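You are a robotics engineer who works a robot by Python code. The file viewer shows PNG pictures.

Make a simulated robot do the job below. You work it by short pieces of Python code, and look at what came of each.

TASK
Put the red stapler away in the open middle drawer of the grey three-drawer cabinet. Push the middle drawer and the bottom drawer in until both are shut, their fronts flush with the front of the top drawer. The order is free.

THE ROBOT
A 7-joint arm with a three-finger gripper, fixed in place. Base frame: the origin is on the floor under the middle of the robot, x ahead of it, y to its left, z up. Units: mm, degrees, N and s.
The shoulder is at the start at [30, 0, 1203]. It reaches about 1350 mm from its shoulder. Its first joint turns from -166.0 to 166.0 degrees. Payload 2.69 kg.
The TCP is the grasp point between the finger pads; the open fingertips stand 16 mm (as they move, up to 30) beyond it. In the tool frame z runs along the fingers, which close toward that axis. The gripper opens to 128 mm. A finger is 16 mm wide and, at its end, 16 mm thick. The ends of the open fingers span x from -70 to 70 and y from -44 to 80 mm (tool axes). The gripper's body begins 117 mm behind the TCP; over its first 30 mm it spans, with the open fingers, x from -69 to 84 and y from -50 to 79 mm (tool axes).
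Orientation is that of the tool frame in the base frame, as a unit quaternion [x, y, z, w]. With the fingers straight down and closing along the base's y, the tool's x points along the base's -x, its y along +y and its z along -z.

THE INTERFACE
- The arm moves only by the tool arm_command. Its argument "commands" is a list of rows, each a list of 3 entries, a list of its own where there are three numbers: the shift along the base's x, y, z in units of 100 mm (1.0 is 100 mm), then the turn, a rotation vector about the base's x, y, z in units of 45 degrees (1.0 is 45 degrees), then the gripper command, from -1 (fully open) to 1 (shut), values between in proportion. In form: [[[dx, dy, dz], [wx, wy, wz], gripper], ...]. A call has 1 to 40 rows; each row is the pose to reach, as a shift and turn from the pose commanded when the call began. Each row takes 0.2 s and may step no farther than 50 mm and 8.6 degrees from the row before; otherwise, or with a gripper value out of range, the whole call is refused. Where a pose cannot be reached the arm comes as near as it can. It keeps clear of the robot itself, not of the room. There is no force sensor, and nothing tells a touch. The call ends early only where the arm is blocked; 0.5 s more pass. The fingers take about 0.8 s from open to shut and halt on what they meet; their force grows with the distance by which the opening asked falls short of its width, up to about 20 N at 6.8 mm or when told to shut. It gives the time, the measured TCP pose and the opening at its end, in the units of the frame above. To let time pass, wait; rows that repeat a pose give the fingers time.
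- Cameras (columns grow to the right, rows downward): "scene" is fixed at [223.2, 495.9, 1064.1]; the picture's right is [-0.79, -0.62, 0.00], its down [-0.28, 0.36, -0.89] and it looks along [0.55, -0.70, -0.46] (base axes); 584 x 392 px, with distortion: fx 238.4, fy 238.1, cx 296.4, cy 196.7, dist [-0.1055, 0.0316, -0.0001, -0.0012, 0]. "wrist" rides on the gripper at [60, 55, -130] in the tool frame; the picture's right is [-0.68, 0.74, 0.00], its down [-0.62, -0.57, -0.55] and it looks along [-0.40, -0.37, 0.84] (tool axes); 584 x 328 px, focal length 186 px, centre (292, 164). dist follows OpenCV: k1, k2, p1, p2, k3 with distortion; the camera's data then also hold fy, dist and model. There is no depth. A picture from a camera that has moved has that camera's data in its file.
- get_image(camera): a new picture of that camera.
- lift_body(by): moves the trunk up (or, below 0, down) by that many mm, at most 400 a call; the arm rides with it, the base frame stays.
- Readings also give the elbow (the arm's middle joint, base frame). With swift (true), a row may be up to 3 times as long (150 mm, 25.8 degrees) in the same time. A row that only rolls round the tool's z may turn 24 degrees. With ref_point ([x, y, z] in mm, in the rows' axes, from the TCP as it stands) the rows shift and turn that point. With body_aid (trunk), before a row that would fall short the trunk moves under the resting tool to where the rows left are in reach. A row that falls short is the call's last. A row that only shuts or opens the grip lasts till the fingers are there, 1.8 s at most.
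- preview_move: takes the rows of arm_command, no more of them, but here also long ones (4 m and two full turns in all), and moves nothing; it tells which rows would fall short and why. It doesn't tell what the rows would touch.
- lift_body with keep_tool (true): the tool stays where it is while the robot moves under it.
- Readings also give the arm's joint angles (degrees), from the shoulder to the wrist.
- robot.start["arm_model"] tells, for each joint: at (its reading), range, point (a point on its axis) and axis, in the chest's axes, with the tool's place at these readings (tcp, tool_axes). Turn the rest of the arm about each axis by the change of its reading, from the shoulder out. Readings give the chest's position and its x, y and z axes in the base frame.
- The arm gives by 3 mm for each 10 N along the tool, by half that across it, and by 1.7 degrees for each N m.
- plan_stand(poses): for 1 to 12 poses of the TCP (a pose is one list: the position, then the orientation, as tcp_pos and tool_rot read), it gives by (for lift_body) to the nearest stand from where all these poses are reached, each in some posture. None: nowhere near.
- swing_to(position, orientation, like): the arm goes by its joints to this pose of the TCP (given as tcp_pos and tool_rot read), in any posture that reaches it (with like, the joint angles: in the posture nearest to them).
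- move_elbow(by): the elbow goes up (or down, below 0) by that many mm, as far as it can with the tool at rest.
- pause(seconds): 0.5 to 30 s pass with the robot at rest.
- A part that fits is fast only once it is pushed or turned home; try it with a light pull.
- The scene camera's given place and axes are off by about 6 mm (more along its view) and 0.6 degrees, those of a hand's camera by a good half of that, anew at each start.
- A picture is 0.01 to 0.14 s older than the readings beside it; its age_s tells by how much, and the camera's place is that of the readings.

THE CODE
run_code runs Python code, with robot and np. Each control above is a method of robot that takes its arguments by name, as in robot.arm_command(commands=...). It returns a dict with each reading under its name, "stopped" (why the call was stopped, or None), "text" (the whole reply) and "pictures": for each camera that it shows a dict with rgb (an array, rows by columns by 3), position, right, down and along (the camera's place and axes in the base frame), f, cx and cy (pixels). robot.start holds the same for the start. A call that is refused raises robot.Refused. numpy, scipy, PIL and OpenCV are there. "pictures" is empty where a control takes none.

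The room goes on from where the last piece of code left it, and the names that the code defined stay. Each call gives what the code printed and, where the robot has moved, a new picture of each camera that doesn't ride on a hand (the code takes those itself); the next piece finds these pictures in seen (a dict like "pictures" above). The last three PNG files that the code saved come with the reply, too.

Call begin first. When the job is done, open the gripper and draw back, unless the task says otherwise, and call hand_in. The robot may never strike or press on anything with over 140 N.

Request:
begin()

```text
The code runs in /workdir/runs/start0.
clock: 0.0
tcp_pos: [422.8, 391.7, 964.3]
tool_rot: [0.0, 1.0, 0.0, 0.0]
finger_gap: 127.9
joint angles: [-44.8, 5.5, 36.9, 105.3, 0.0, 32.3, 44.8]
elbow: [201.5, 172.4, 1649.9]
trunk travel left (down, up): [-150.0, 200.0]
chest position: [-0.0, -0.6, 1202.7]
chest axes: [[1.0, -0.0002, -0.0001], [0.0002, 1.0, -0.0001], [0.0001, 0.0001, 1.0]]
at 0 s; pictures: scene
```

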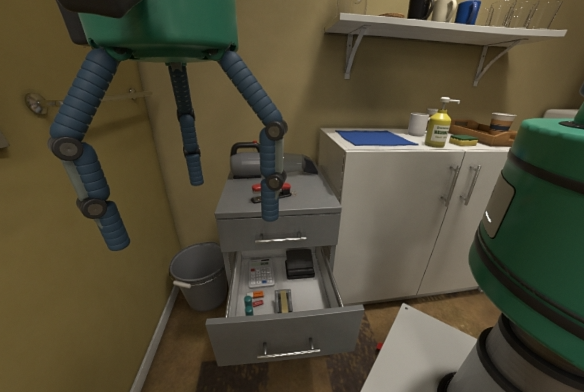

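```python
import numpy as np, cv2
from PIL import Image
print({k:v for k,v in robot.start.items() if k!='pictures'})
def save(p,name,s=2):
    im=Image.fromarray(p['rgb']); im=im.resize((im.width*s,im.height*s),Image.LANCZOS); im.save(name)
r=robot.get_image(camera='wrist'); w=r['pictures']['wrist']
print({k:v for k,v in w.items() if k!='rgb'})
save(w,'w.png')
s=robot.start['pictures']['scene']; print({k:v for k,v in s.items() if k!='rgb'})
save(s,'s.png',3)
```

```text
{'stopped': None, 'text': 'clock: 0.0\ntcp_pos: [422.8, 391.7, 964.3]\ntool_rot: [0.0, 1.0, 0.0, 0.0]\nfinger_gap: 127.9\njoint angles: [-44.8, 5.5, 36.9, 105.3, 0.0, 32.3, 44.8]\nelbow: [201.5, 172.4, 1649.9]\ntrunk travel left (down, up): [-150.0, 200.0]\nchest position: [-0.0, -0.6, 1202.7]\nchest axes: [[1.0, -0.0002, -0.0001], [0.0002, 1.0, -0.0001], [0.0001, 0.0001, 1.0]]', 'clock': 0.0, 'tcp_pos': [422.8, 391.7, 964.3], 'tool_rot': [0.0, 1.0, 0.0, 0.0], 'finger_gap': 127.9, 'joint angles': [-44.8, 5.5, 36.9, 105.3, 0.0, 32.3, 44.8], 'elbow': [201.5, 172.4, 1649.9], 'trunk travel left (down, up)': [-150.0, 200.0], 'chest position': [-0.0, -0.6, 1202.7], 'chest axes': [[1.0, -0.0002, -0.0001], [0.0002, 1.0, -0.0001], [0.0001, 0.0001, 1.0]], 'arm_model': {'at': [-44.81, 5.52, 36.88, 105.28, -0.01, 32.31, 44.83], 'range': [[-164.0, 164.0], [-84.0, 118.0], [-26.0, 95.0], [2.0, 147.0], [-164.0, 164.0], [-115.0, 115.0], [-172.0, 172.0]], 'point': [[29.9, -0.1, -177.7], [29.9, -0.1, 0.3], [48.7, 18.6, 274.6], [204.1, 172.9, 447.8], [292.9, 261.1, 334.3], [424.1, 391.5, 41.9], [424.1, 391.5, -28.1]], 'axis': [[0.0001, 0.0001, -1.0], [-0.7048, 0.7094, 0.0], [-0.7048, 0.7094, 0.0], [-0.7048, 0.7094, 0.0], [0.3793, 0.3768, -0.8451], [-0.7048, 0.7094, 0.0], [0.0002, 0.0001, -1.0]], 'slides': [False, False, False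, False, False, False, False], 'tcp': [424.1, 391.5, -238.1], 'tool_axes': [[-1.0, 0.0002, -0.0002], [0.0002, 1.0, 0.0001], [0.0002, 0.0001, -1.0]]}}
{'position': array([ 364.5,  446.1, 1093.9]), 'right': array([6.768e-01, 7.362e-01, 6.000e-04]), 'down': array([ 0.6155, -0.5663,  0.548 ]), 'along': array([ 0.4038, -0.3706, -0.8365]), 'f': 186.3, 'cx': 292.0, 'cy': 164.0, 'age_s': 0.044}
{'position': array([ 223.2,  495.9, 1064.1]), 'right': array([-0.7865, -0.6175,  0.    ]), 'down': array([-0.2814,  0.3584, -0.8901]), 'along': array([ 0.5497, -0.7001, -0.4557]), 'f': 238.4, 'cx': 296.4, 'cy': 196.7, 'fy': 238.1, 'dist': array([-1.055e-01,  3.160e-02, -1.000e-04, -1.200e-03,  0.000e+00]), 'model': 'radial', 'age_s': 0.042}
at 0 s; pictures: w.png, s.png
```

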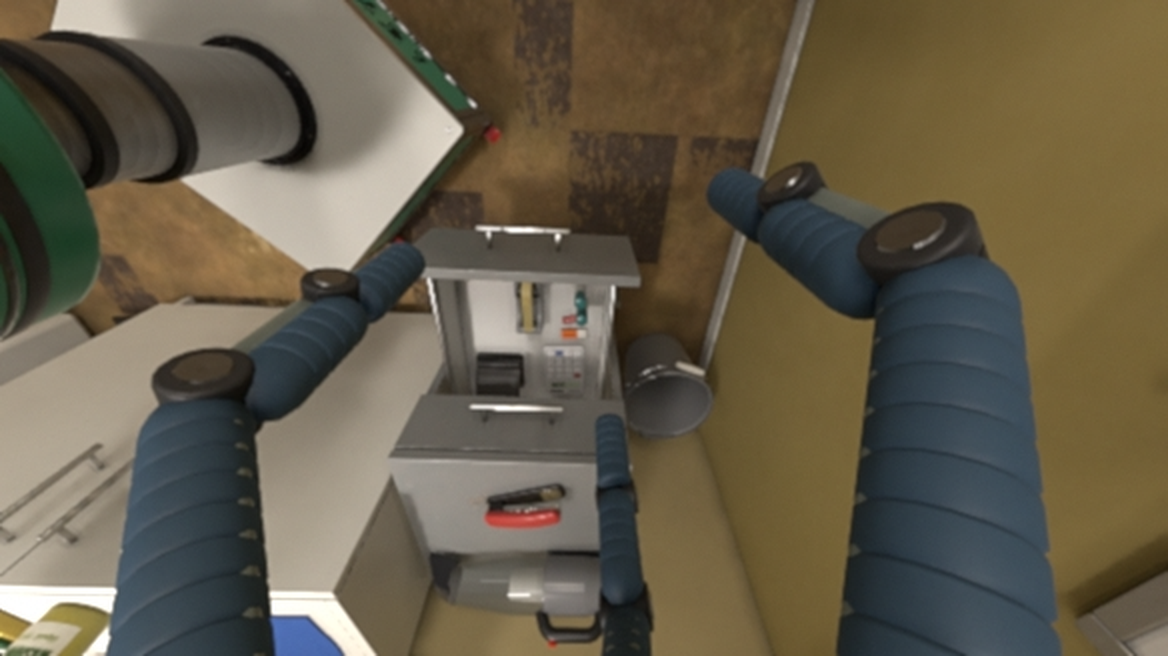

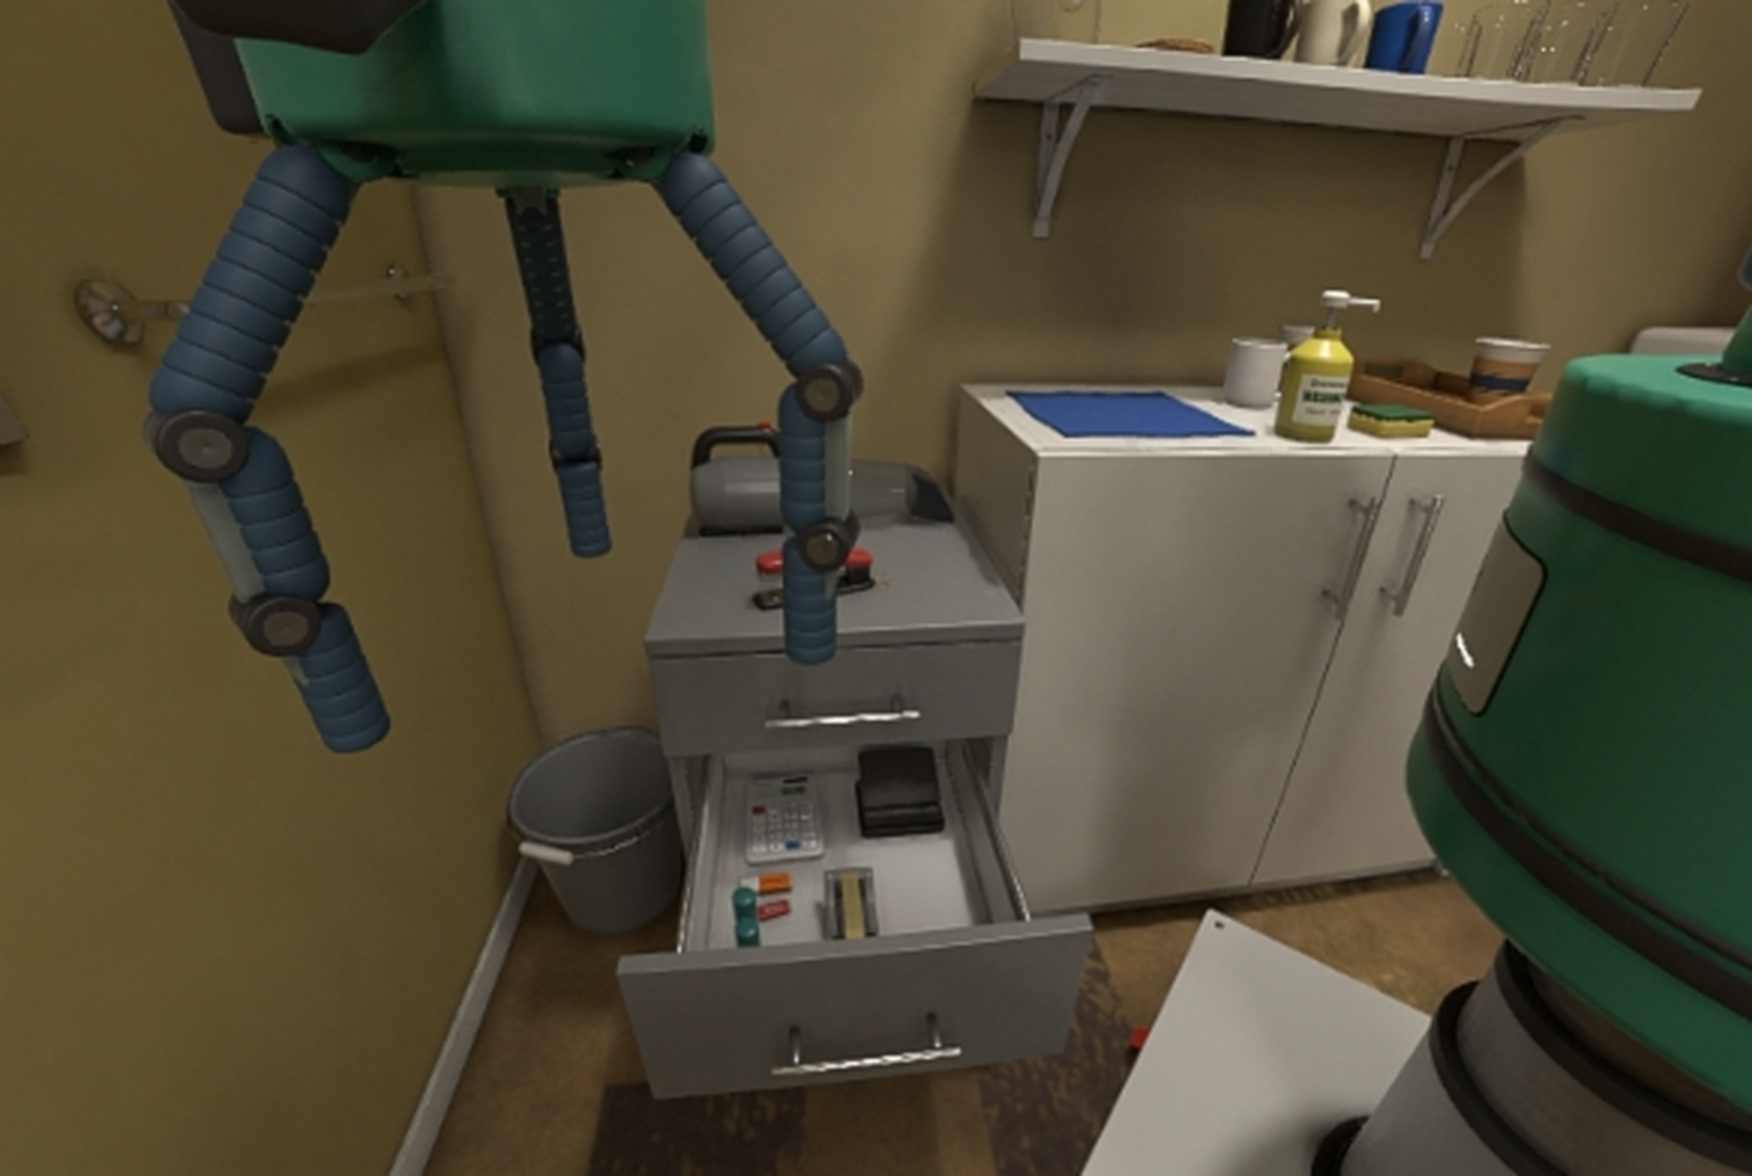

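```python
from scipy.spatial.transform import Rotation as R
def ray(p,u,v):
    if 'dist' in p:
        K=np.array([[p['f'],0,p['cx']],[0,p.get('fy',p['f']),p['cy']],[0,0,1]])
        x,y=cv2.undistortPoints(np.array([[[u,v]]],float),K,np.array(p['dist']))[0,0]
    else:
        x=(u-p['cx'])/p['f']; y=(v-p['cy'])/p['f']
    d=x*np.array(p['right'])+y*np.array(p['down'])+np.array(p['along'])
    return np.array(p['position'],float), d/np.linalg.norm(d)
def tri(*obs):
    A=np.zeros((3,3));b=np.zeros(3);rs=[]
    for p,u,v in obs:
        o,d=ray(p,u,v);M=np.eye(3)-np.outer(d,d);A+=M;b+=M@o;rs.append((o,M))
    X=np.linalg.solve(A,b)
    return X.round(1),[round(float(np.linalg.norm(M@(X-o))),1) for o,M in rs]
def onz(p,u,v,z):
    o,d=ray(p,u,v);return o+d*(z-o[2])/d[2]
def proj(p,X):
    X=np.array(X,float)-p['position'];x=X@p['right']/(X@p['along']);y=X@p['down']/(X@p['along'])
    if 'dist' in p:
        k1,k2,p1,p2,k3=p['dist'];r2=x*x+y*y;c=1+k1*r2+k2*r2*r2+k3*r2**3
        x,y=x*c+2*p1*x*y+p2*(r2+2*x*x),y*c+p1*(r2+2*y*y)+2*p2*x*y
    return np.array([p['cx']+p['f']*x,p['cy']+p.get('fy',p['f'])*y])
s0=s;w0=w
for n,a,b in [('topFR',(1023,622),(390,455)),('h1L',(767,722),(563,410)),('h1R',(919,715),(470,407)),('h2L',(775,1071),(570,232)),('h2R',(960,1051),(476,228)),('d2TL',(620,962),(640,280)),('stapL',(757,562),(560,517)),('stapR',(872,558),(486,519)),('calcblue',(793,845),(559,353)),('counter',(1040,452),(335,597))]:
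    print(n,tri((s0,a[0]/3-.33,a[1]/3-.33),(w0,b[0]/2-.25,b[1]/2-.25)))
```

```text
topFR (array([ 528. , -137.6,  682.5]), [8.8, 8.8])
h1L (array([726. ,  68. , 574.4]), [9.3, 9.3])
h1R (array([591.4, -37.7, 589.1]), [12.7, 12.7])
h2L (array([523.5, 272.7, 388.6]), [8.7, 8.7])
h2R (array([395.3, 158.7, 410.1]), [12.1, 12.1])
d2TL (array([638.5, 333.2, 511.3]), [7.4, 7.4])
stapL (array([7.976e+02, 3.000e-01, 7.286e+02]), [9.8, 9.8])
stapR (array([ 733.7, -128. ,  707.5]), [11.0, 11.0])
calcblue (array([731.7,  38. , 355.5]), [13.0, 13.0])
counter (array([ 584. , -252.6,  840.9]), [9.8, 9.8])
at 0 s; pictures: none, as the robot has not moved
```

```python
print('wall L',onz(w0,406,0,0),onz(w0,353,185,0), onz(s0,140,391,0), onz(s0,178,292,0))
print('base corner',onz(w0,231,65,150),onz(s0,404,303,150))
def pose(r): return np.array(r['tcp_pos']),R.from_quat(r['tool_rot'])
state={'p':np.array([422.8,391.7,964.3]),'R':R.from_quat([0,1,0,0]),'g':-1.0}
def rows_to(p,Rt=None,g=None,step=40,astep=7,hold=0):
    p0,R0=state['p'],state['R']
    Rt=R0 if Rt is None else Rt
    g=state['g'] if g is None else g
    d=np.array(p,float)-p0; rv=(Rt*R0.inv()).as_rotvec(degrees=True)
    n=max(1,int(np.ceil(max(np.linalg.norm(d)/step,np.linalg.norm(rv)/astep))))
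    rows=[[(d*i/n/100).tolist(),(rv*i/n/45).tolist(),g] for i in range(1,n+1)]
    return rows+[rows[-1]]*hold,Rt,g
def brief(r):
    print('t',r['clock'],'pos',r['tcp_pos'],'rot',r['tool_rot'],'gap',r['finger_gap'],'J',r['joint angles'],'elbow',r['elbow'],'stopped',r['stopped'])
def go(p=None,Rt=None,g=None,step=40,astep=7,hold=0,v=True):
    p=state['p'] if p is None else np.array(p,float)
    rows,Rt,g=rows_to(p,Rt,g,step,astep,hold)
    r=robot.arm_command(commands=rows)
    state.update(p=p.copy(),R=Rt,g=g); state['r']=r
    if v: brief(r)
    err=np.linalg.norm(np.array(r['tcp_pos'])-p)
    if r['stopped'] or err>5: print('!!! err',err,r['text'])
    return r
def prev(p,Rt=None):
    rows,_,_=rows_to(p,Rt); r=robot.preview_move(commands=rows); print(r['text'])
views={}
def snap(name,s=2):
    r=robot.get_image(camera='wrist');w=r['pictures']['wrist'];w['tcp']=state['r']['tcp_pos'] if 'r' in state else state['p'];w['rot']=state['r']['tool_rot'] if 'r' in state else [0,1,0,0]
    views[name]=w;save(w,name+'.png',s);return w
w0['tcp']=[422.8,391.7,964.3];w0['rot']=[0,1,0,0];views['w0']=w0
prev([520,150,930])
r=go([520,150,930]); print(r['text'], r['pictures'].keys())
snap('w1',3)
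```

```text
wall L [593.57771462 925.9645149    0.        ] [1345.76856296  172.98098382    0.        ] [957.18600827 546.1937411    0.        ] [1302.79948103  197.27878449    0.        ]
base corner [243.25448289 186.06963482 150.        ] [ 273.45890182 -369.81876574  150.        ]
every row is in reach
t 1.9 pos [520.6, 149.1, 929.0] rot [-0.001, 1.0, 0.004, -0.001] gap 127.9 J [-16.7, 4.2, 40.0, 109.1, 1.0, 26.7, 15.8] elbow [264.5, 69.2, 1646.0] stopped None
clock: 1.9
tcp_pos: [520.6, 149.1, 929.0]
tool_rot: [-0.001, 1.0, 0.004, -0.001]
finger_gap: 127.9
joint angles: [-16.7, 4.2, 40.0, 109.1, 1.0, 26.7, 15.8]
elbow: [264.5, 69.2, 1646.0]
joints allow a turn about the tool's z of: [150.0, -190.0]
trunk travel left (down, up): [-150.0, 200.0]
chest position: [-0.2, -0.3, 1202.7]
chest axes: [[1.0, -0.0002, 0.0001], [0.0002, 1.0, -0.0004], [-0.0001, 0.0004, 1.0]] dict_keys([])
at 2 s; pictures: scene, w1.png
```

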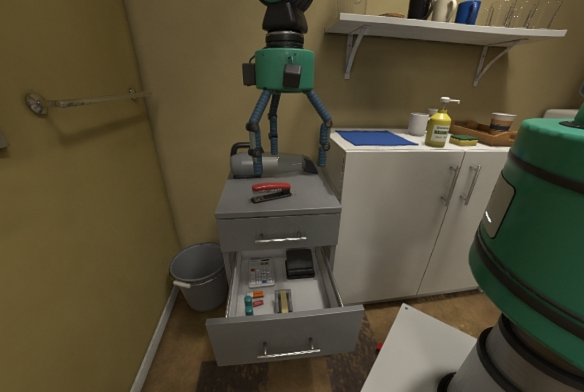

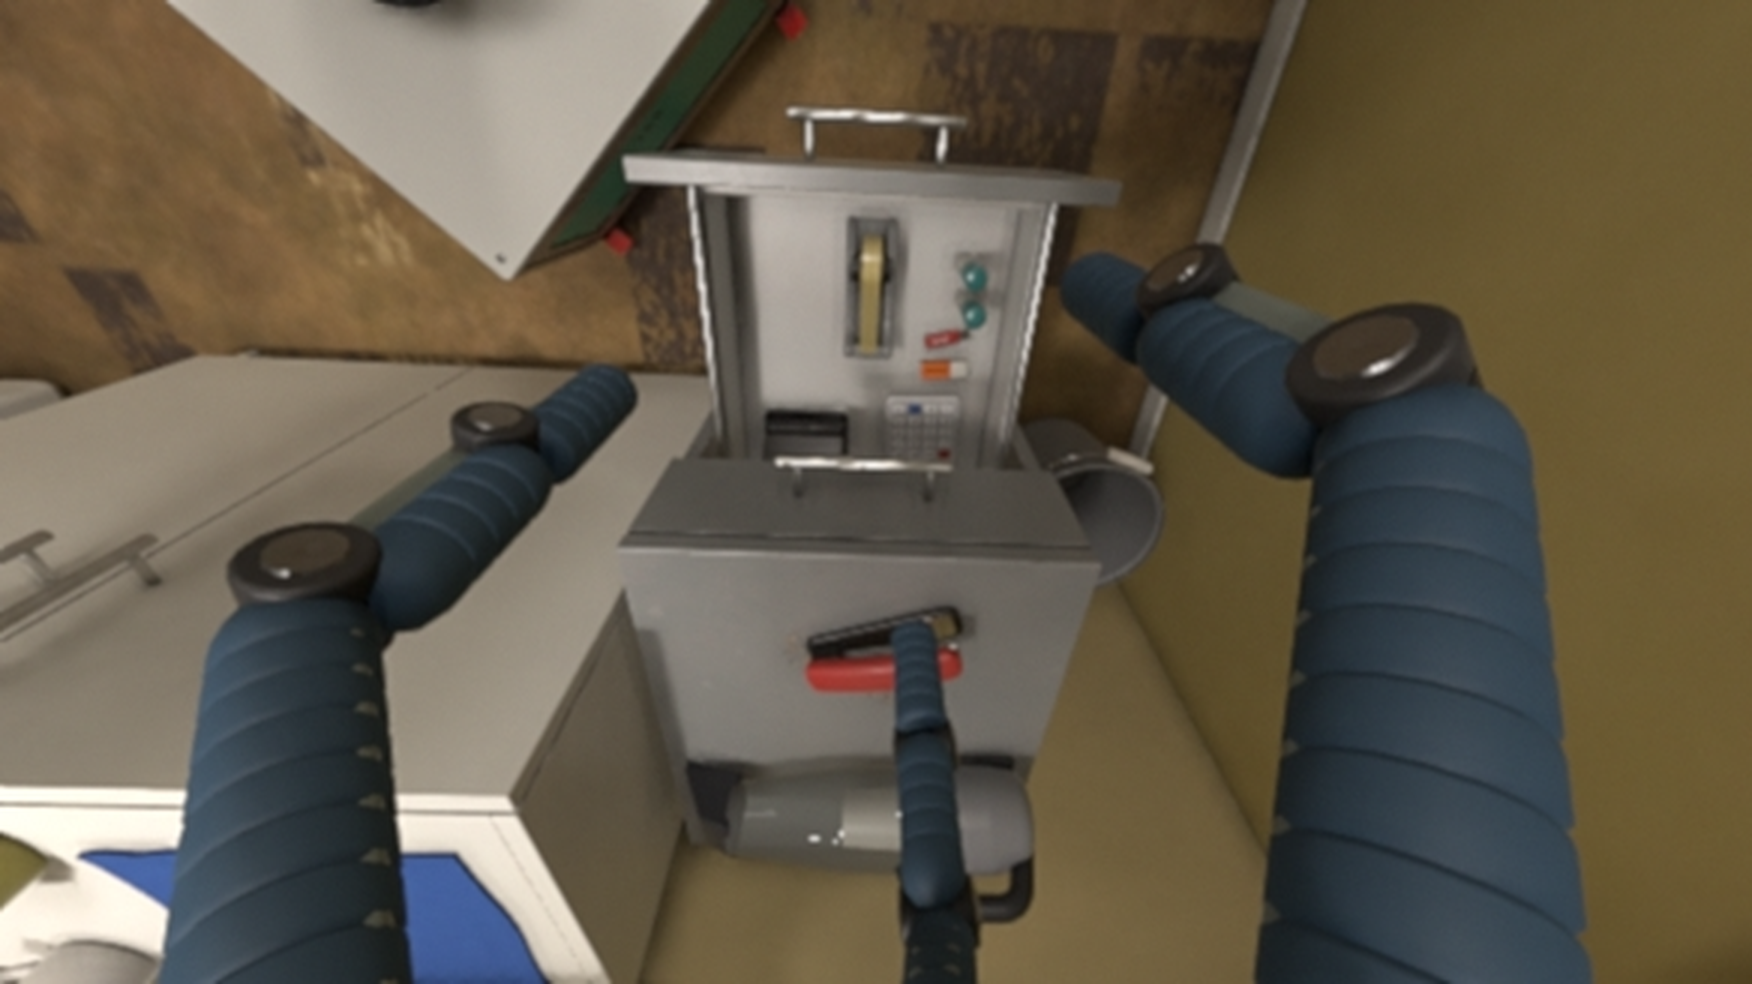

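```python
s1=seen['scene']; save(s1,'s1.png',3)
r=go([700,70,880]); snap('w2',3)
r=go([600,-20,880]); snap('w3',3)
```

```text
t 3.6 pos [700.3, 66.6, 880.3] rot [0.001, 1.0, 0.001, -0.002] gap 127.9 J [-5.6, 22.3, 36.1, 88.9, 0.3, 33.0, 5.4] elbow [390.6, 35.5, 1564.6] stopped None
t 4.9 pos [600.7, -21.9, 878.4] rot [0.0, 1.0, 0.002, 0.002] gap 127.9 J [2.3, 12.9, 40.6, 100.9, 0.5, 25.4, -2.8] elbow [343.1, -12.6, 1597.8] stopped None
at 5 s; pictures: scene, s1.png, w2.png, w3.png
```

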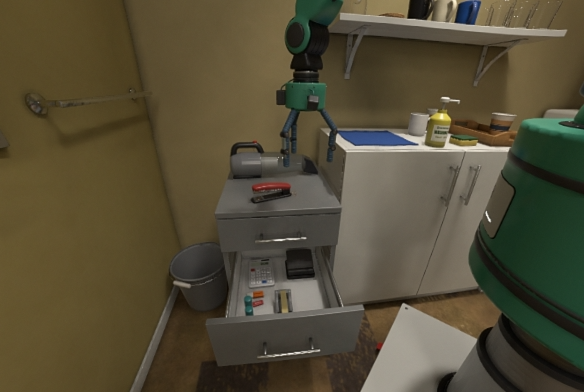

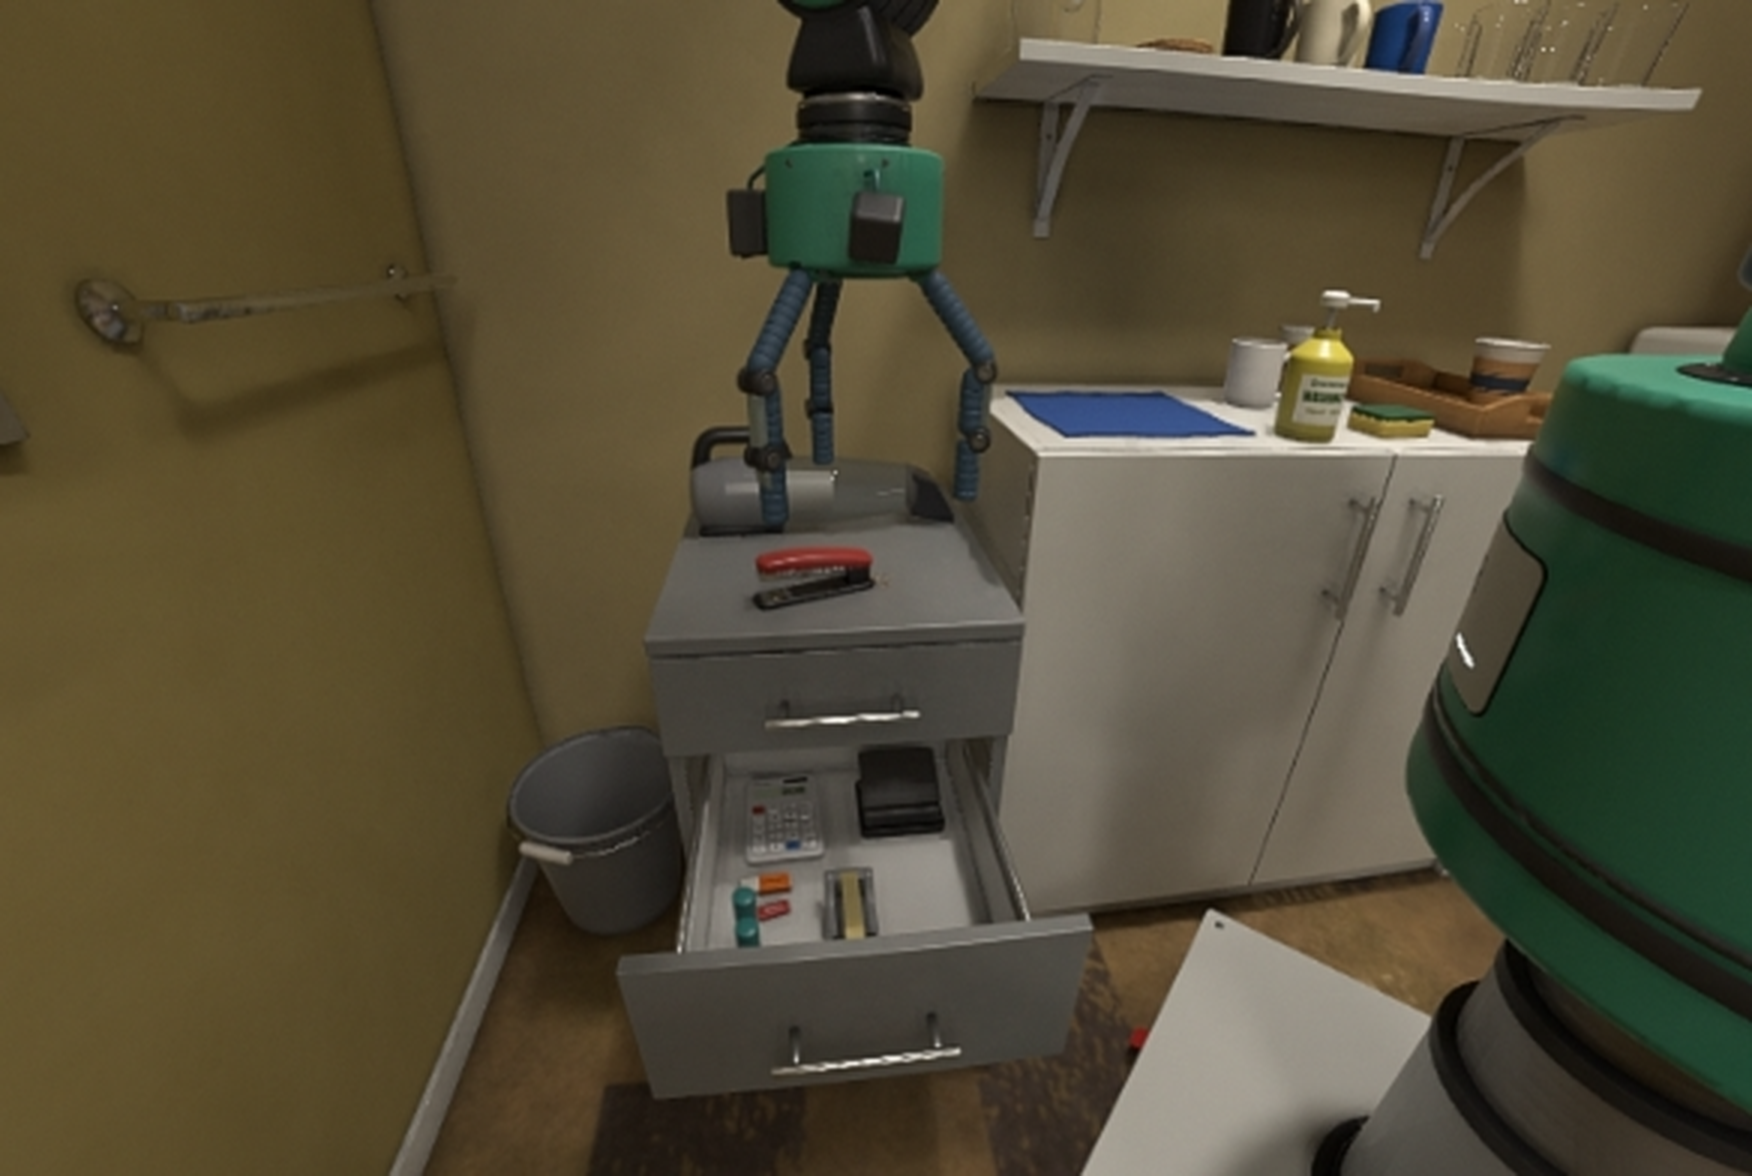

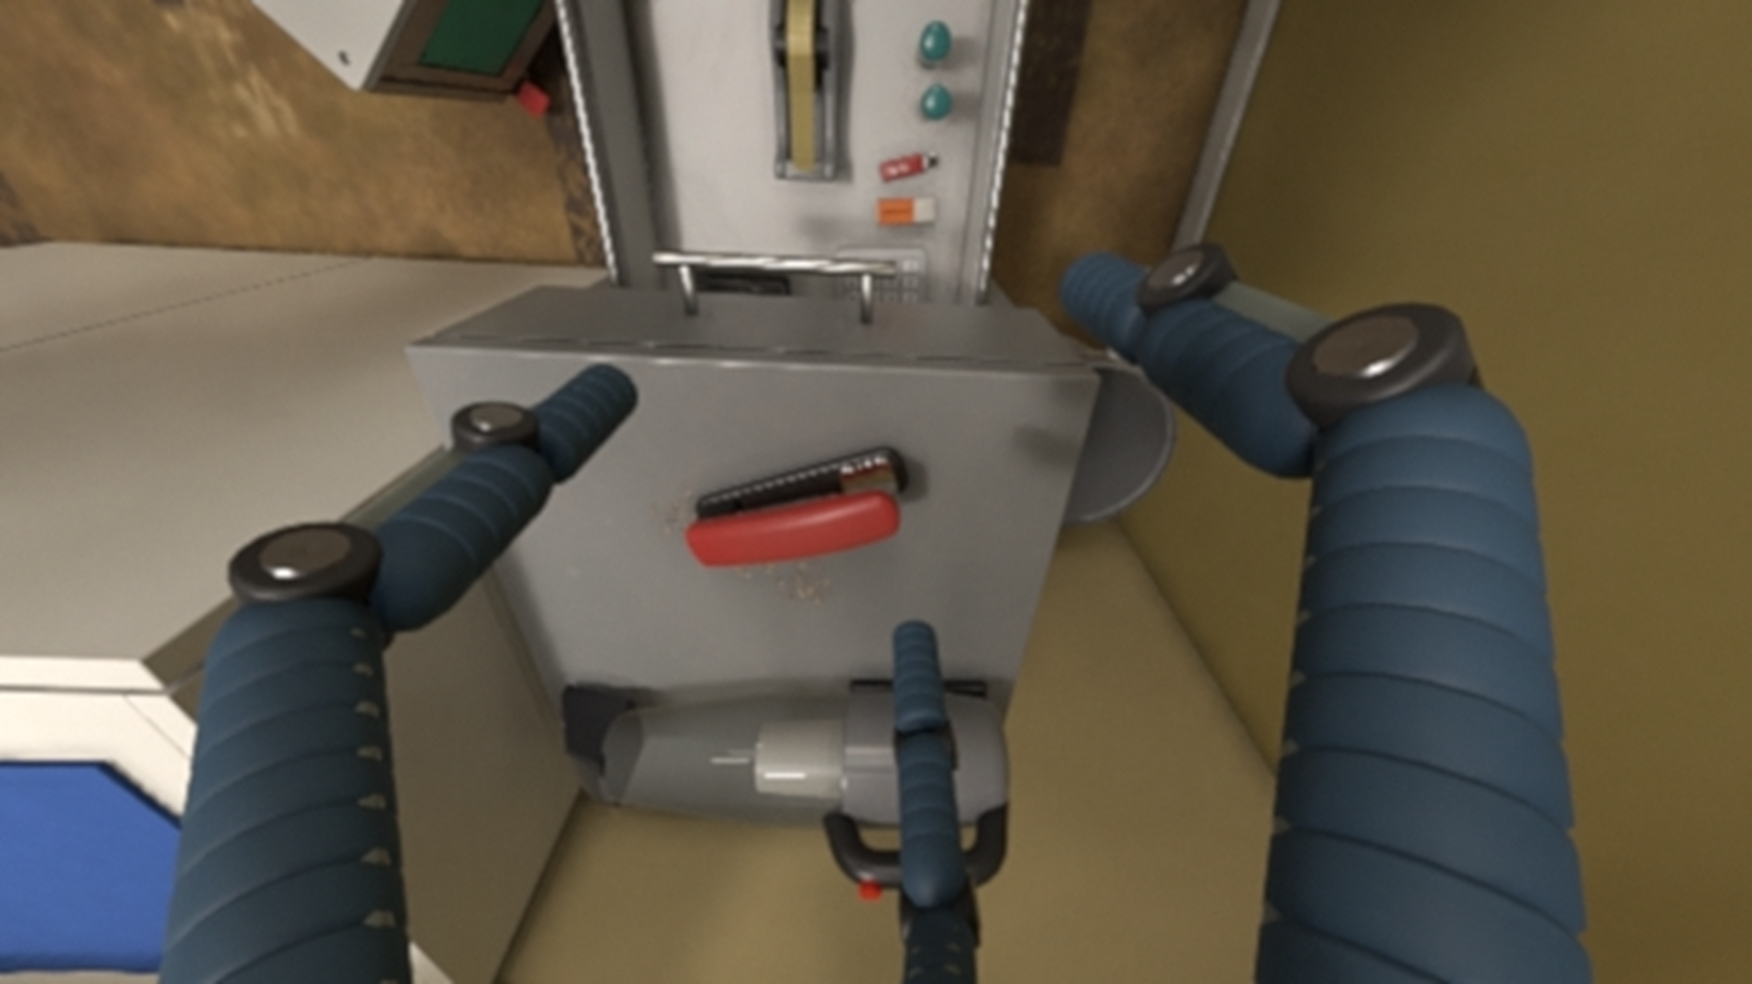

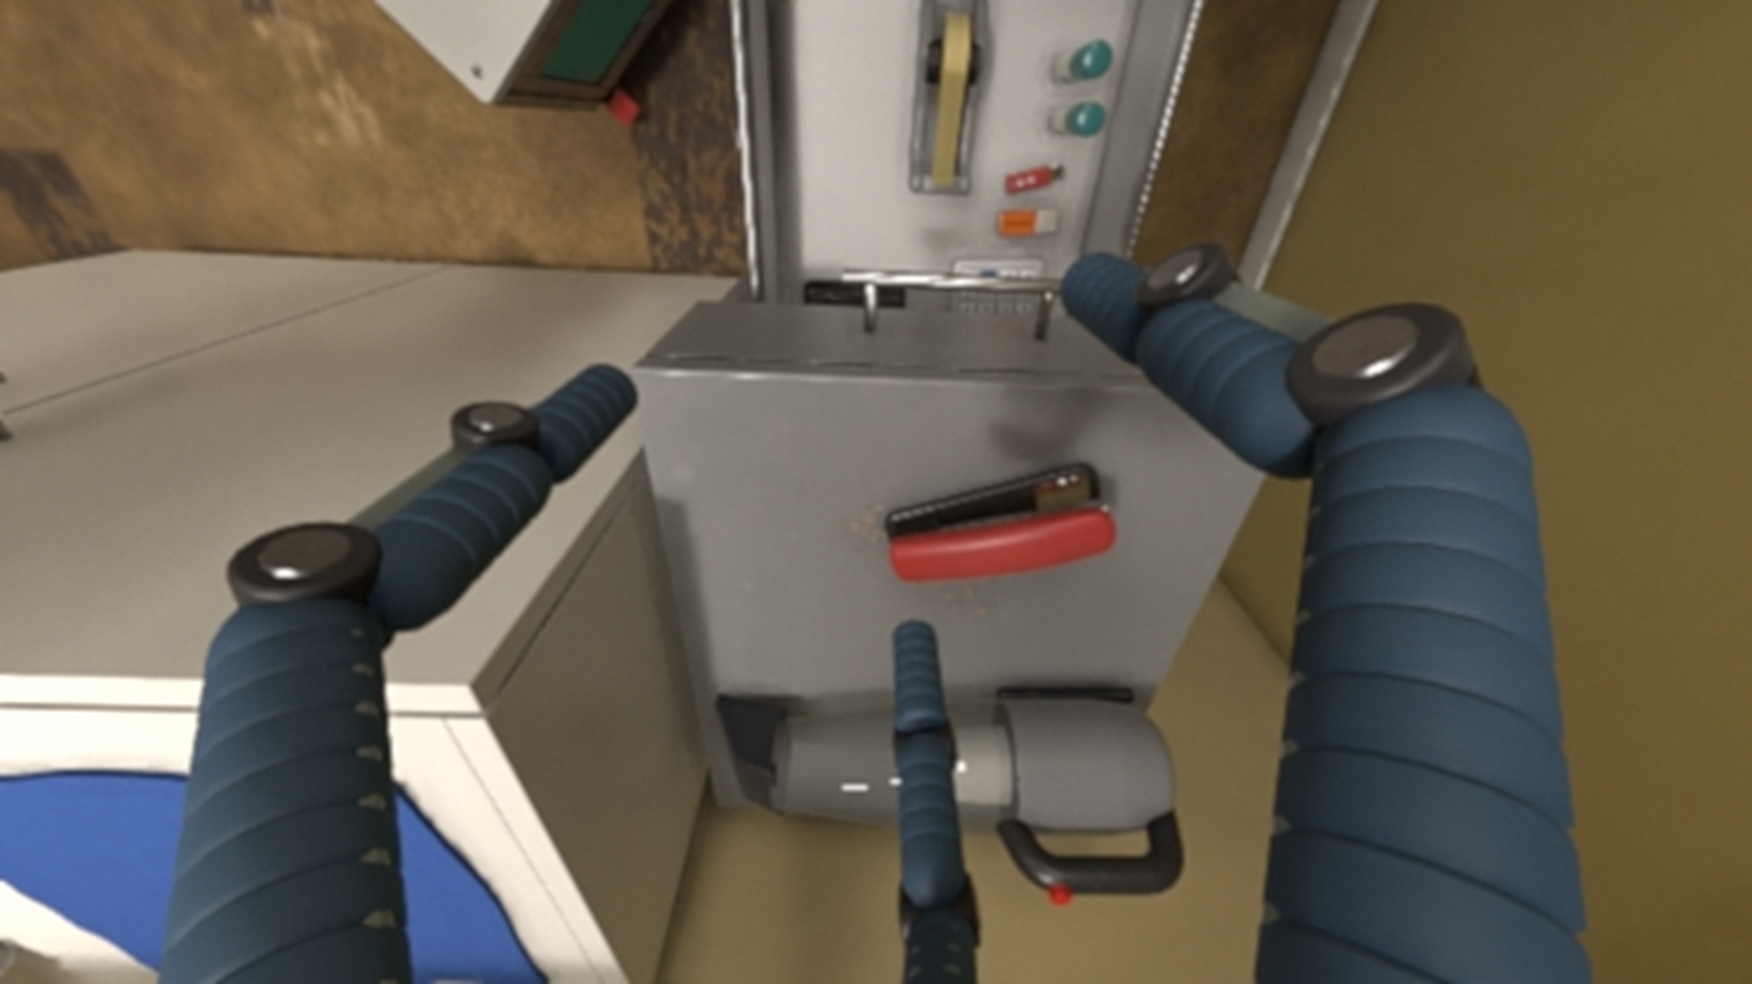

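```python
def Rz(a): return R.from_euler('z',a,degrees=True)
Rd=R.from_quat([0,1,0,0])
r=go([480,200,800]); r=go([450,240,680]); snap('w4',3)
r=go([560,150,740],Rz(90)*Rd); snap('w5',3)
```

```text
t 6.7 pos [483.7, 200.1, 798.3] rot [0.0, 1.0, -0.003, 0.001] gap 127.9 J [-24.1, 14.3, 47.2, 104.7, -1.6, 13.8, 25.6] elbow [330.0, 135.0, 1562.2] stopped None
t 7.9 pos [452.9, 240.3, 677.1] rot [0.001, 1.0, -0.001, -0.001] gap 127.9 J [-29.7, 26.1, 52.4, 96.8, -1.0, 4.8, 30.7] elbow [380.8, 197.3, 1462.9] stopped None
t 10.9 pos [562.3, 151.1, 740.6] rot [0.709, -0.705, -0.002, 0.0] gap 127.9 J [-15.7, 23.8, 46.9, 95.3, 0.9, 14.0, -75.4] elbow [399.3, 102.8, 1506.8] stopped None
at 11 s; pictures: scene, w4.png, w5.png
```

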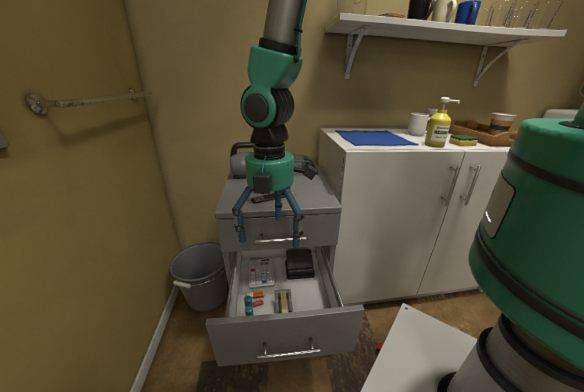

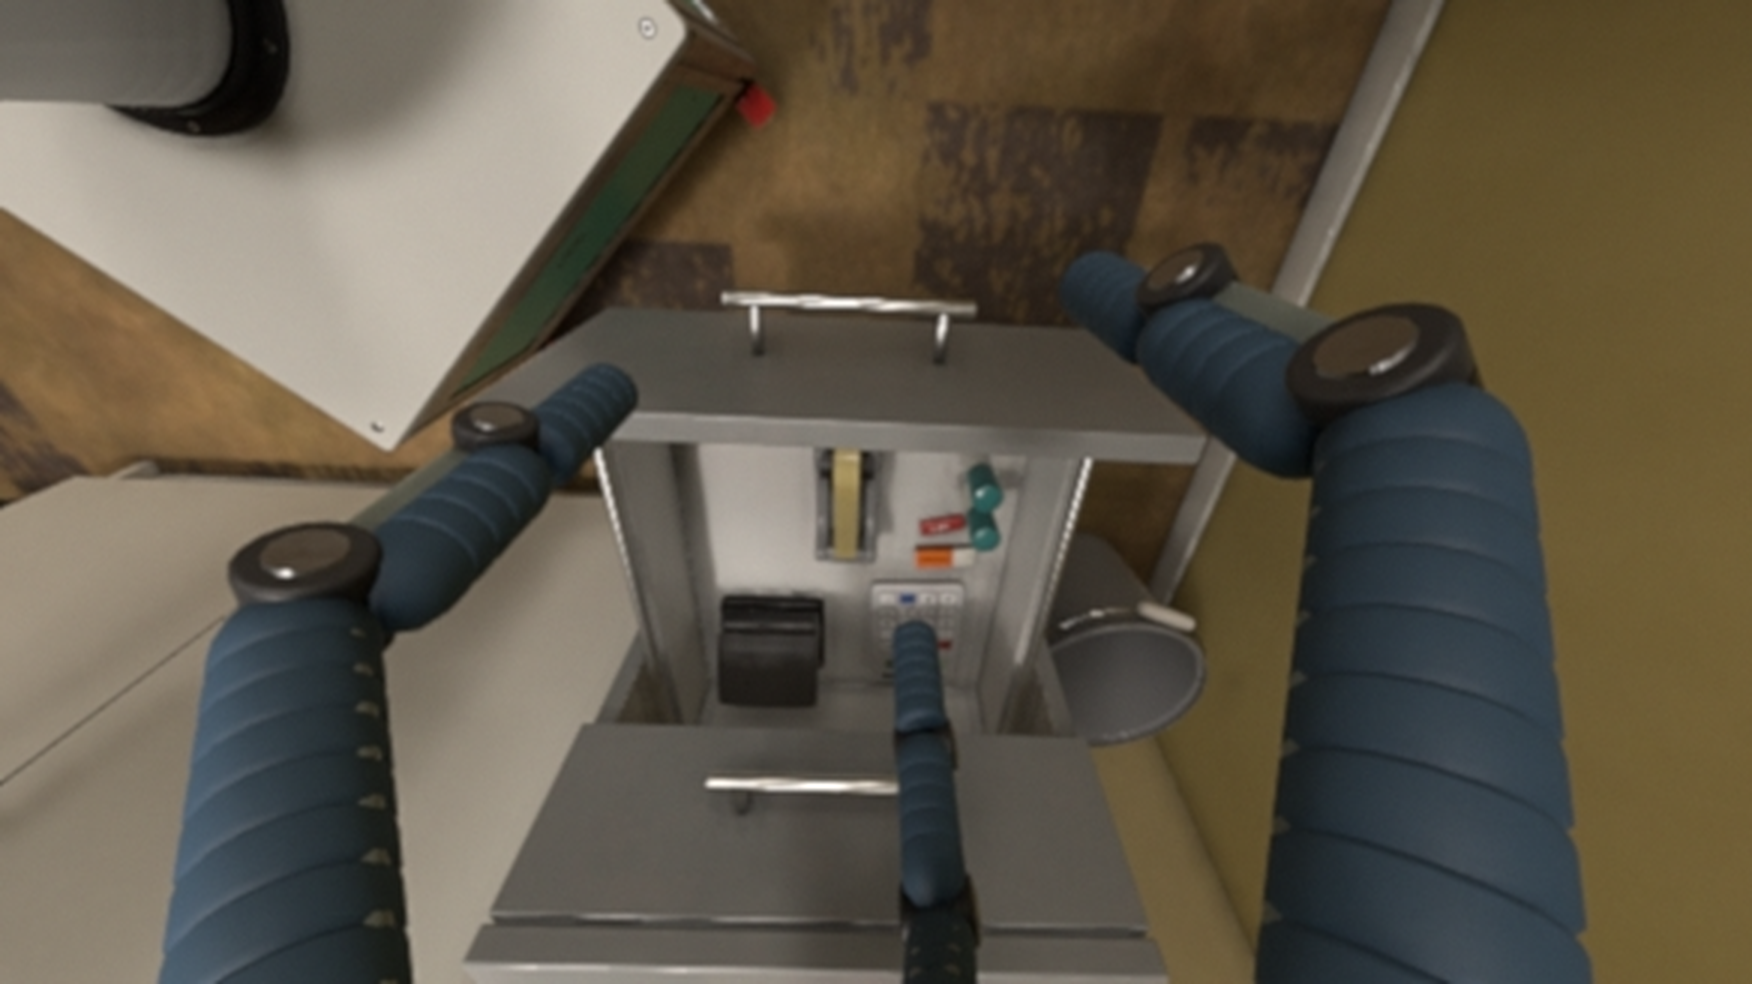

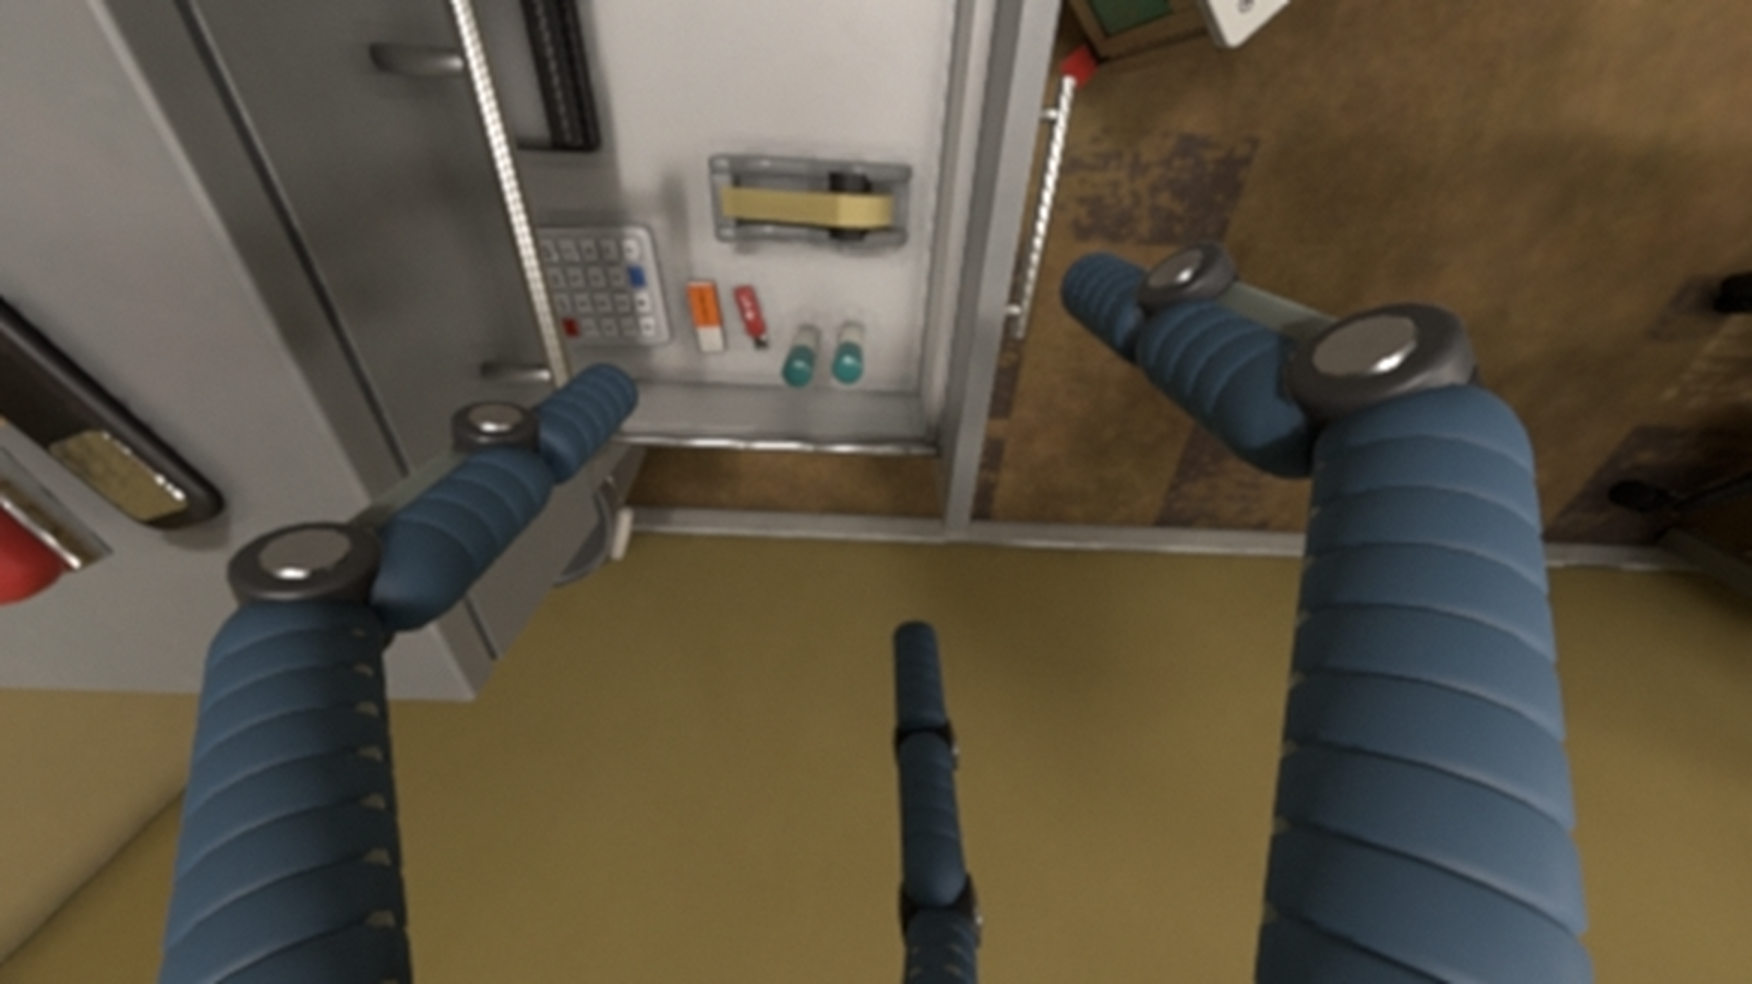

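```python
from scipy.optimize import least_squares
views['s']=s1
OBS={
'calcblue':dict(w1=(914,409),w4=(907,599),w5=(636,276),s=(793,845)),
'calcred':dict(w1=(943,454),w4=(944,645),w5=(570,327),s=(759,810)),
'orange':dict(w1=(935,370),w2=(897,211),w3=(1018,222),w4=(934,557),w5=(705,303),s=(775,883)),
'teal1':dict(w1=(975,277),w2=(935,40),w3=(1095,57),w4=(987,496),w5=(848,366)),
'teal2':dict(w1=(974,316),w2=(935,101),w3=(1088,118),w4=(984,537),w5=(798,370)),
'h2R':dict(w1=(788,113),w4=(722,298),w5=(1070,77),s=(960,1051)),
'h2L':dict(w1=(966,122),w4=(976,309),w5=(1019,335),s=(775,1071)),
'h1R':dict(w1=(776,463),w2=(654,259),w3=(843,275),w4=(706,784),s=(919,715)),
'h1L':dict(w1=(951,467),w2=(896,269),s=(767,722)),
'topFR':dict(w1=(621,547),w2=(408,349),w4=(466,966),s=(1023,622)),
'topFL':dict(w1=(1101,564),w2=(1100,377),w5=(473,698),s=(646,642)),
'd1BR':dict(w1=(672,459),w2=(540,287),w3=(699,302),w4=(584,724),s=(1011,734)),
'd1BL':dict(w1=(1052,472),w2=(1036,309),w4=(1087,739),s=(666,755)),
'd2TfR':dict(w1=(624,156),s=(1092,929)),
'd2TbR':dict(w1=(626,181),s=(1087,914)),
'd2TfL':dict(w1=(1120,184),w4=(1207,437),s=(618,975)),
'd2TbL':dict(w1=(1115,205),w4=(1197,464),s=(622,957)),
'd2BR':dict(w4=(607,308),s=(1064,1053)),
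'screw':dict(w1=(501,259),w2=(344,58),w3=(477,71),w4=(377,427),s=(1218,925)),
'counter':dict(w1=(514,812),w3=(485,713),s=(1040,452),w2=(165,692)),
'tapeBR':dict(w1=(845,356),w2=(776,179),w3=(910,191),w4=(816,559),w5=(711,157)),
'tapeBL':dict(w1=(890,357),w2=(836,181),w3=(969,193),w4=(874,561),w5=(717,240)),
'tapeFR':dict(w1=(848,218),w5=(911,166)),
'btn':dict(w2=(870,889),w3=(1060,894)),
'stF':dict(w2=(899,513),w3=(1114,529),w1=(961,662),s=(757,562)),
'stR':dict(w2=(689,545),w3=(892,561),w1=(807,675),s=(872,558)),
'sbF':dict(w2=(906,468),w3=(1097,485),w1=(961,622),s=(754,600)),
'sbRn':dict(w2=(698,500),w3=(887,515),w1=(808,641),s=(874,585)),
'punchFL':dict(w1=(848,411),w3=(906,286),w4=(823,598),w5=(599,149),s=(861,835)),
'punchFR':dict(w1=(766,410),w3=(805,283),w4=(722,597),s=(943,829)),
}
def corr(p,x):
    q=dict(p); M=np.array([p['right'],p['down'],p['along']]).T
    q['position']=p['position']+M@x[:3]; M2=M@R.from_rotvec(np.radians(x[3:6])).as_matrix()
    q['right'],q['down'],q['along']=M2.T; return q
def px(u): return (np.array(u,float)+.5)/3-.5
names=list(OBS)
X0=np.array([tri(*[(views[k],*px(u)) for k,u in OBS[n].items()])[0] for n in names])
def res(z):
    cw,cs=z[:6],z[6:12];X=z[12:].reshape(-1,3);V={k:corr(p,cs if k[0]=='s' else cw) for k,p in views.items()}
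    out=[cw[:3]/3,cw[3:]/.35,cs[:3]/6,cs[3:]/.6]
    for i,n in enumerate(names):
        for k,u in OBS[n].items(): out.append((proj(V[k],X[i])-px(u))/.5)
    return np.concatenate(out)
sol=least_squares(res,np.r_[np.zeros(12),X0.ravel()],loss='soft_l1')
cw,cs=sol.x[:6],sol.x[6:12];P=dict(zip(names,sol.x[12:].reshape(-1,3)))
print(cw.round(2),cs.round(2),np.sqrt(np.mean(sol.fun**2))*.5)
e1=(P['topFL']-P['topFR'])+(P['d1BL']-P['d1BR'])+(P['d2TfL']-P['d2TfR']);e1[2]=0;e1/=np.linalg.norm(e1)
nn=np.array([-e1[1],e1[0],0]);O=(P['d1BL']+P['d1BR'])/2;O[2]=0
print('e1',e1,np.degrees(np.arctan2(e1[1],e1[0])),'O',O)
def toC(X): X=np.array(X)-O; return np.array([X@e1,X@nn,X[2]])
def fromC(a,b,z): return O+a*e1+b*nn+np.array([0,0,z])
for n in names: print(n,P[n].round(0),toC(P[n]).round(0))
```

```text
[-0.37  0.91  1.72  0.11  0.6  -0.23] [  0.37 -14.96   4.92   0.12   0.42  -0.83] 0.4074339155895873
e1 [0.70371519 0.71048218 0.        ] 45.27416049582573 O [683.00491442 -12.12140046   0.        ]
calcblue [730.  35. 366.] [ 66.  -0. 366.]
calcred [808.  22. 370.] [112. -65. 370.]
orange [709.  89. 357.] [ 90.  52. 357.]
teal1 [630. 196. 441.] [110. 184. 441.]
teal2 [661. 171. 442.] [115. 145. 442.]
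h2R [396. 155. 424.] [-84. 321. 424.]
h2L [514. 274. 423.] [ 84. 321. 423.]
h1R [595. -44. 594.] [-85.  40. 594.]
h1L [713.  76. 595.] [ 84.  40. 595.]
topFR [ 538. -159.  683.] [-207.   -0.  683.]
topFL [831. 137. 681.] [210.  -1. 681.]
d1BR [ 537. -161.  524.] [-208.   -1.  524.]
d1BL [829. 136. 527.] [208.   1. 527.]
d2TfR [337.  41. 525.] [-205.  283.  525.]
d2TbR [348.  27. 522.] [-208.  265.  522.]
d2TfL [628. 334. 523.] [208. 282. 523.]
d2TbL [639. 322. 525.] [206. 266. 525.]
d2BR [335.  34. 314.] [-212.  280.  314.]
screw [ 251. -226.  318.] [-456.  157.  318.]
counter [ 587. -247.  851.] [-234.  -97.  851.]
tapeBR [607.  25. 401.] [-27.  80. 401.]
tapeBL [646.  64. 401.] [ 28.  80. 401.]
tapeFR [503. 129. 367.] [-27. 228. 367.]
btn [ 964. -176.  835.] [  81. -315.  835.]
stF [795.   1. 735.] [ 88. -70. 735.]
stR [ 731. -124.  718.] [ -46. -113.  718.]
sbF [797.   8. 689.] [ 94. -67. 689.]
sbRn [ 720. -116.  687.] [ -48. -100.  687.]
punchFL [678. -41. 353.] [-24. -17. 353.]
punchFR [ 600. -122.  353.] [-136.  -18.  353.]
at 11 s; pictures: none, as the robot has not moved
```

```python
def V(k): return corr(views[k],cs if k[0]=='s' else cw)
def T(**obs):
    X,e=tri(*[(V(k),*px(u)) for k,u in obs.items()]); return toC(X).round(1),e
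def onC(k,u,axis,val):
    o,d=ray(V(k),*px(u)); oc=toC(o); dc=toC(o+d)-oc; return (oc+dc*(val-oc[axis])/dc[axis]).round(1)
# drawer floor edges and rims
for k,u in [('w1',(748,198)),('w1',(760,400)),('w2',(632,10)),('w2',(662,240)),('w3',(797,10)),('w3',(803,260)),('w4',(700,450)),('w4',(718,600)),('w5',(918,392)),('w5',(950,20)),('w5',(660,383))]:
    print('floor',k,onC(k,u,2,350))
for z in (480,495,510):
    print(z,[onC(k,u,2,z) for k,u in [('w1',(692,190)),('w2',(562,10)),('w3',(737,10)),('w4',(600,452)),('s',(1026,918))]])
go([480,250,880]); go([440,330,960],Rz(61.5)*Rd)
ims=[];wi=[]
for g in (-1,0,0.2,1):
    go(g=g,hold=5)
    sc=robot.get_image(camera='scene')['pictures']['scene'];views['sg%g'%g]=sc
    w=snap('wg%g'%g,1)
    ims.append(sc['rgb'][0:300,60:330]);wi.append(w['rgb'])
Image.fromarray(np.vstack([np.hstack(ims[:2]),np.hstack(ims[2:])])).resize((540*3,600*3),Image.LANCZOS).save('a.png')
Image.fromarray(np.vstack([np.hstack(wi[:2]),np.hstack(wi[2:])])).resize((1752,984),Image.LANCZOS).save('b.png')
```

```text
floor w1 [-140.4  241.   350. ]
floor w1 [-142.9   -3.   350. ]
floor w2 [-156.2  201.2  350. ]
floor w2 [-160.3   10.   350. ]
floor w3 [-138.1  215.   350. ]
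floor w3 [-138.1    4.4  350. ]
floor w4 [-138.4  163.4  350. ]
floor w4 [-142.6  -27.   350. ]
floor w5 [167.3 251.9 350. ]
floor w5 [-117.1  248.7  350. ]
floor w5 [170.   -1.6 350. ]
480 [array([-165.8,  257.4,  480. ]), array([-163. ,  182.9,  480. ]), array([-167.6,  196.1,  480. ]), array([-161.7,  232.4,  480. ]), array([-164.2,  230.4,  480. ])]
495 [array([-161.6,  258.7,  495. ]), array([-156.6,  181.2,  495. ]), array([-164.8,  194.2,  495. ]), array([-153.7,  241.1,  495. ]), array([-159.2,  241.6,  495. ])]
510 [array([-157.4,  260. ,  510. ]), array([-150.1,  179.4,  510. ]), array([-162. ,  192.4,  510. ]), array([-145.6,  249.8,  510. ]), array([-154.2,  252.7,  510. ])]
t 12.4 pos [481.2, 250.1, 880.3] rot [0.708, -0.706, 0.002, -0.001] gap 127.9 J [-29.3, 8.1, 42.8, 107.0, -0.6, 21.9, -60.3] elbow [275.9, 139.4, 1615.3] stopped None
t 13.8 pos [442.6, 330.6, 959.4] rot [-0.51, 0.86, 0.0, 0.0] gap 127.9 J [-38.8, 3.2, 38.2, 108.2, 0.0, 30.3, -22.6] elbow [209.4, 146.6, 1654.9] stopped None
t 15.1 pos [442.5, 330.9, 959.3] rot [-0.511, 0.86, 0.002, 0.0] gap 127.9 J [-38.7, 3.2, 38.2, 108.1, 0.4, 30.4, -23.1] elbow [210.8, 144.2, 1652.2] stopped None
t 17.3 pos [442.7, 331.1, 959.7] rot [-0.511, 0.86, 0.002, 0.0] gap 63.6 J [-38.7, 3.2, 38.2, 108.1, 0.4, 30.4, -23.1] elbow [210.8, 144.2, 1652.2] stopped None
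t 19.1 pos [441.6, 331.8, 958.3] rot [-0.511, 0.86, 0.002, 0.0] gap 50.8 J [-38.7, 3.3, 38.2, 108.1, 0.4, 30.4, -23.1] elbow [210.8, 144.2, 1652.2] stopped None
t 21.3 pos [441.8, 332.0, 958.6] rot [-0.511, 0.86, 0.002, 0.0] gap 2.4 J [-38.7, 3.3, 38.2, 108.0, 0.4, 30.5, -23.1] elbow [210.8, 144.2, 1652.2] stopped None
at 21 s; pictures: scene, wg1.png, a.png, b.png
```

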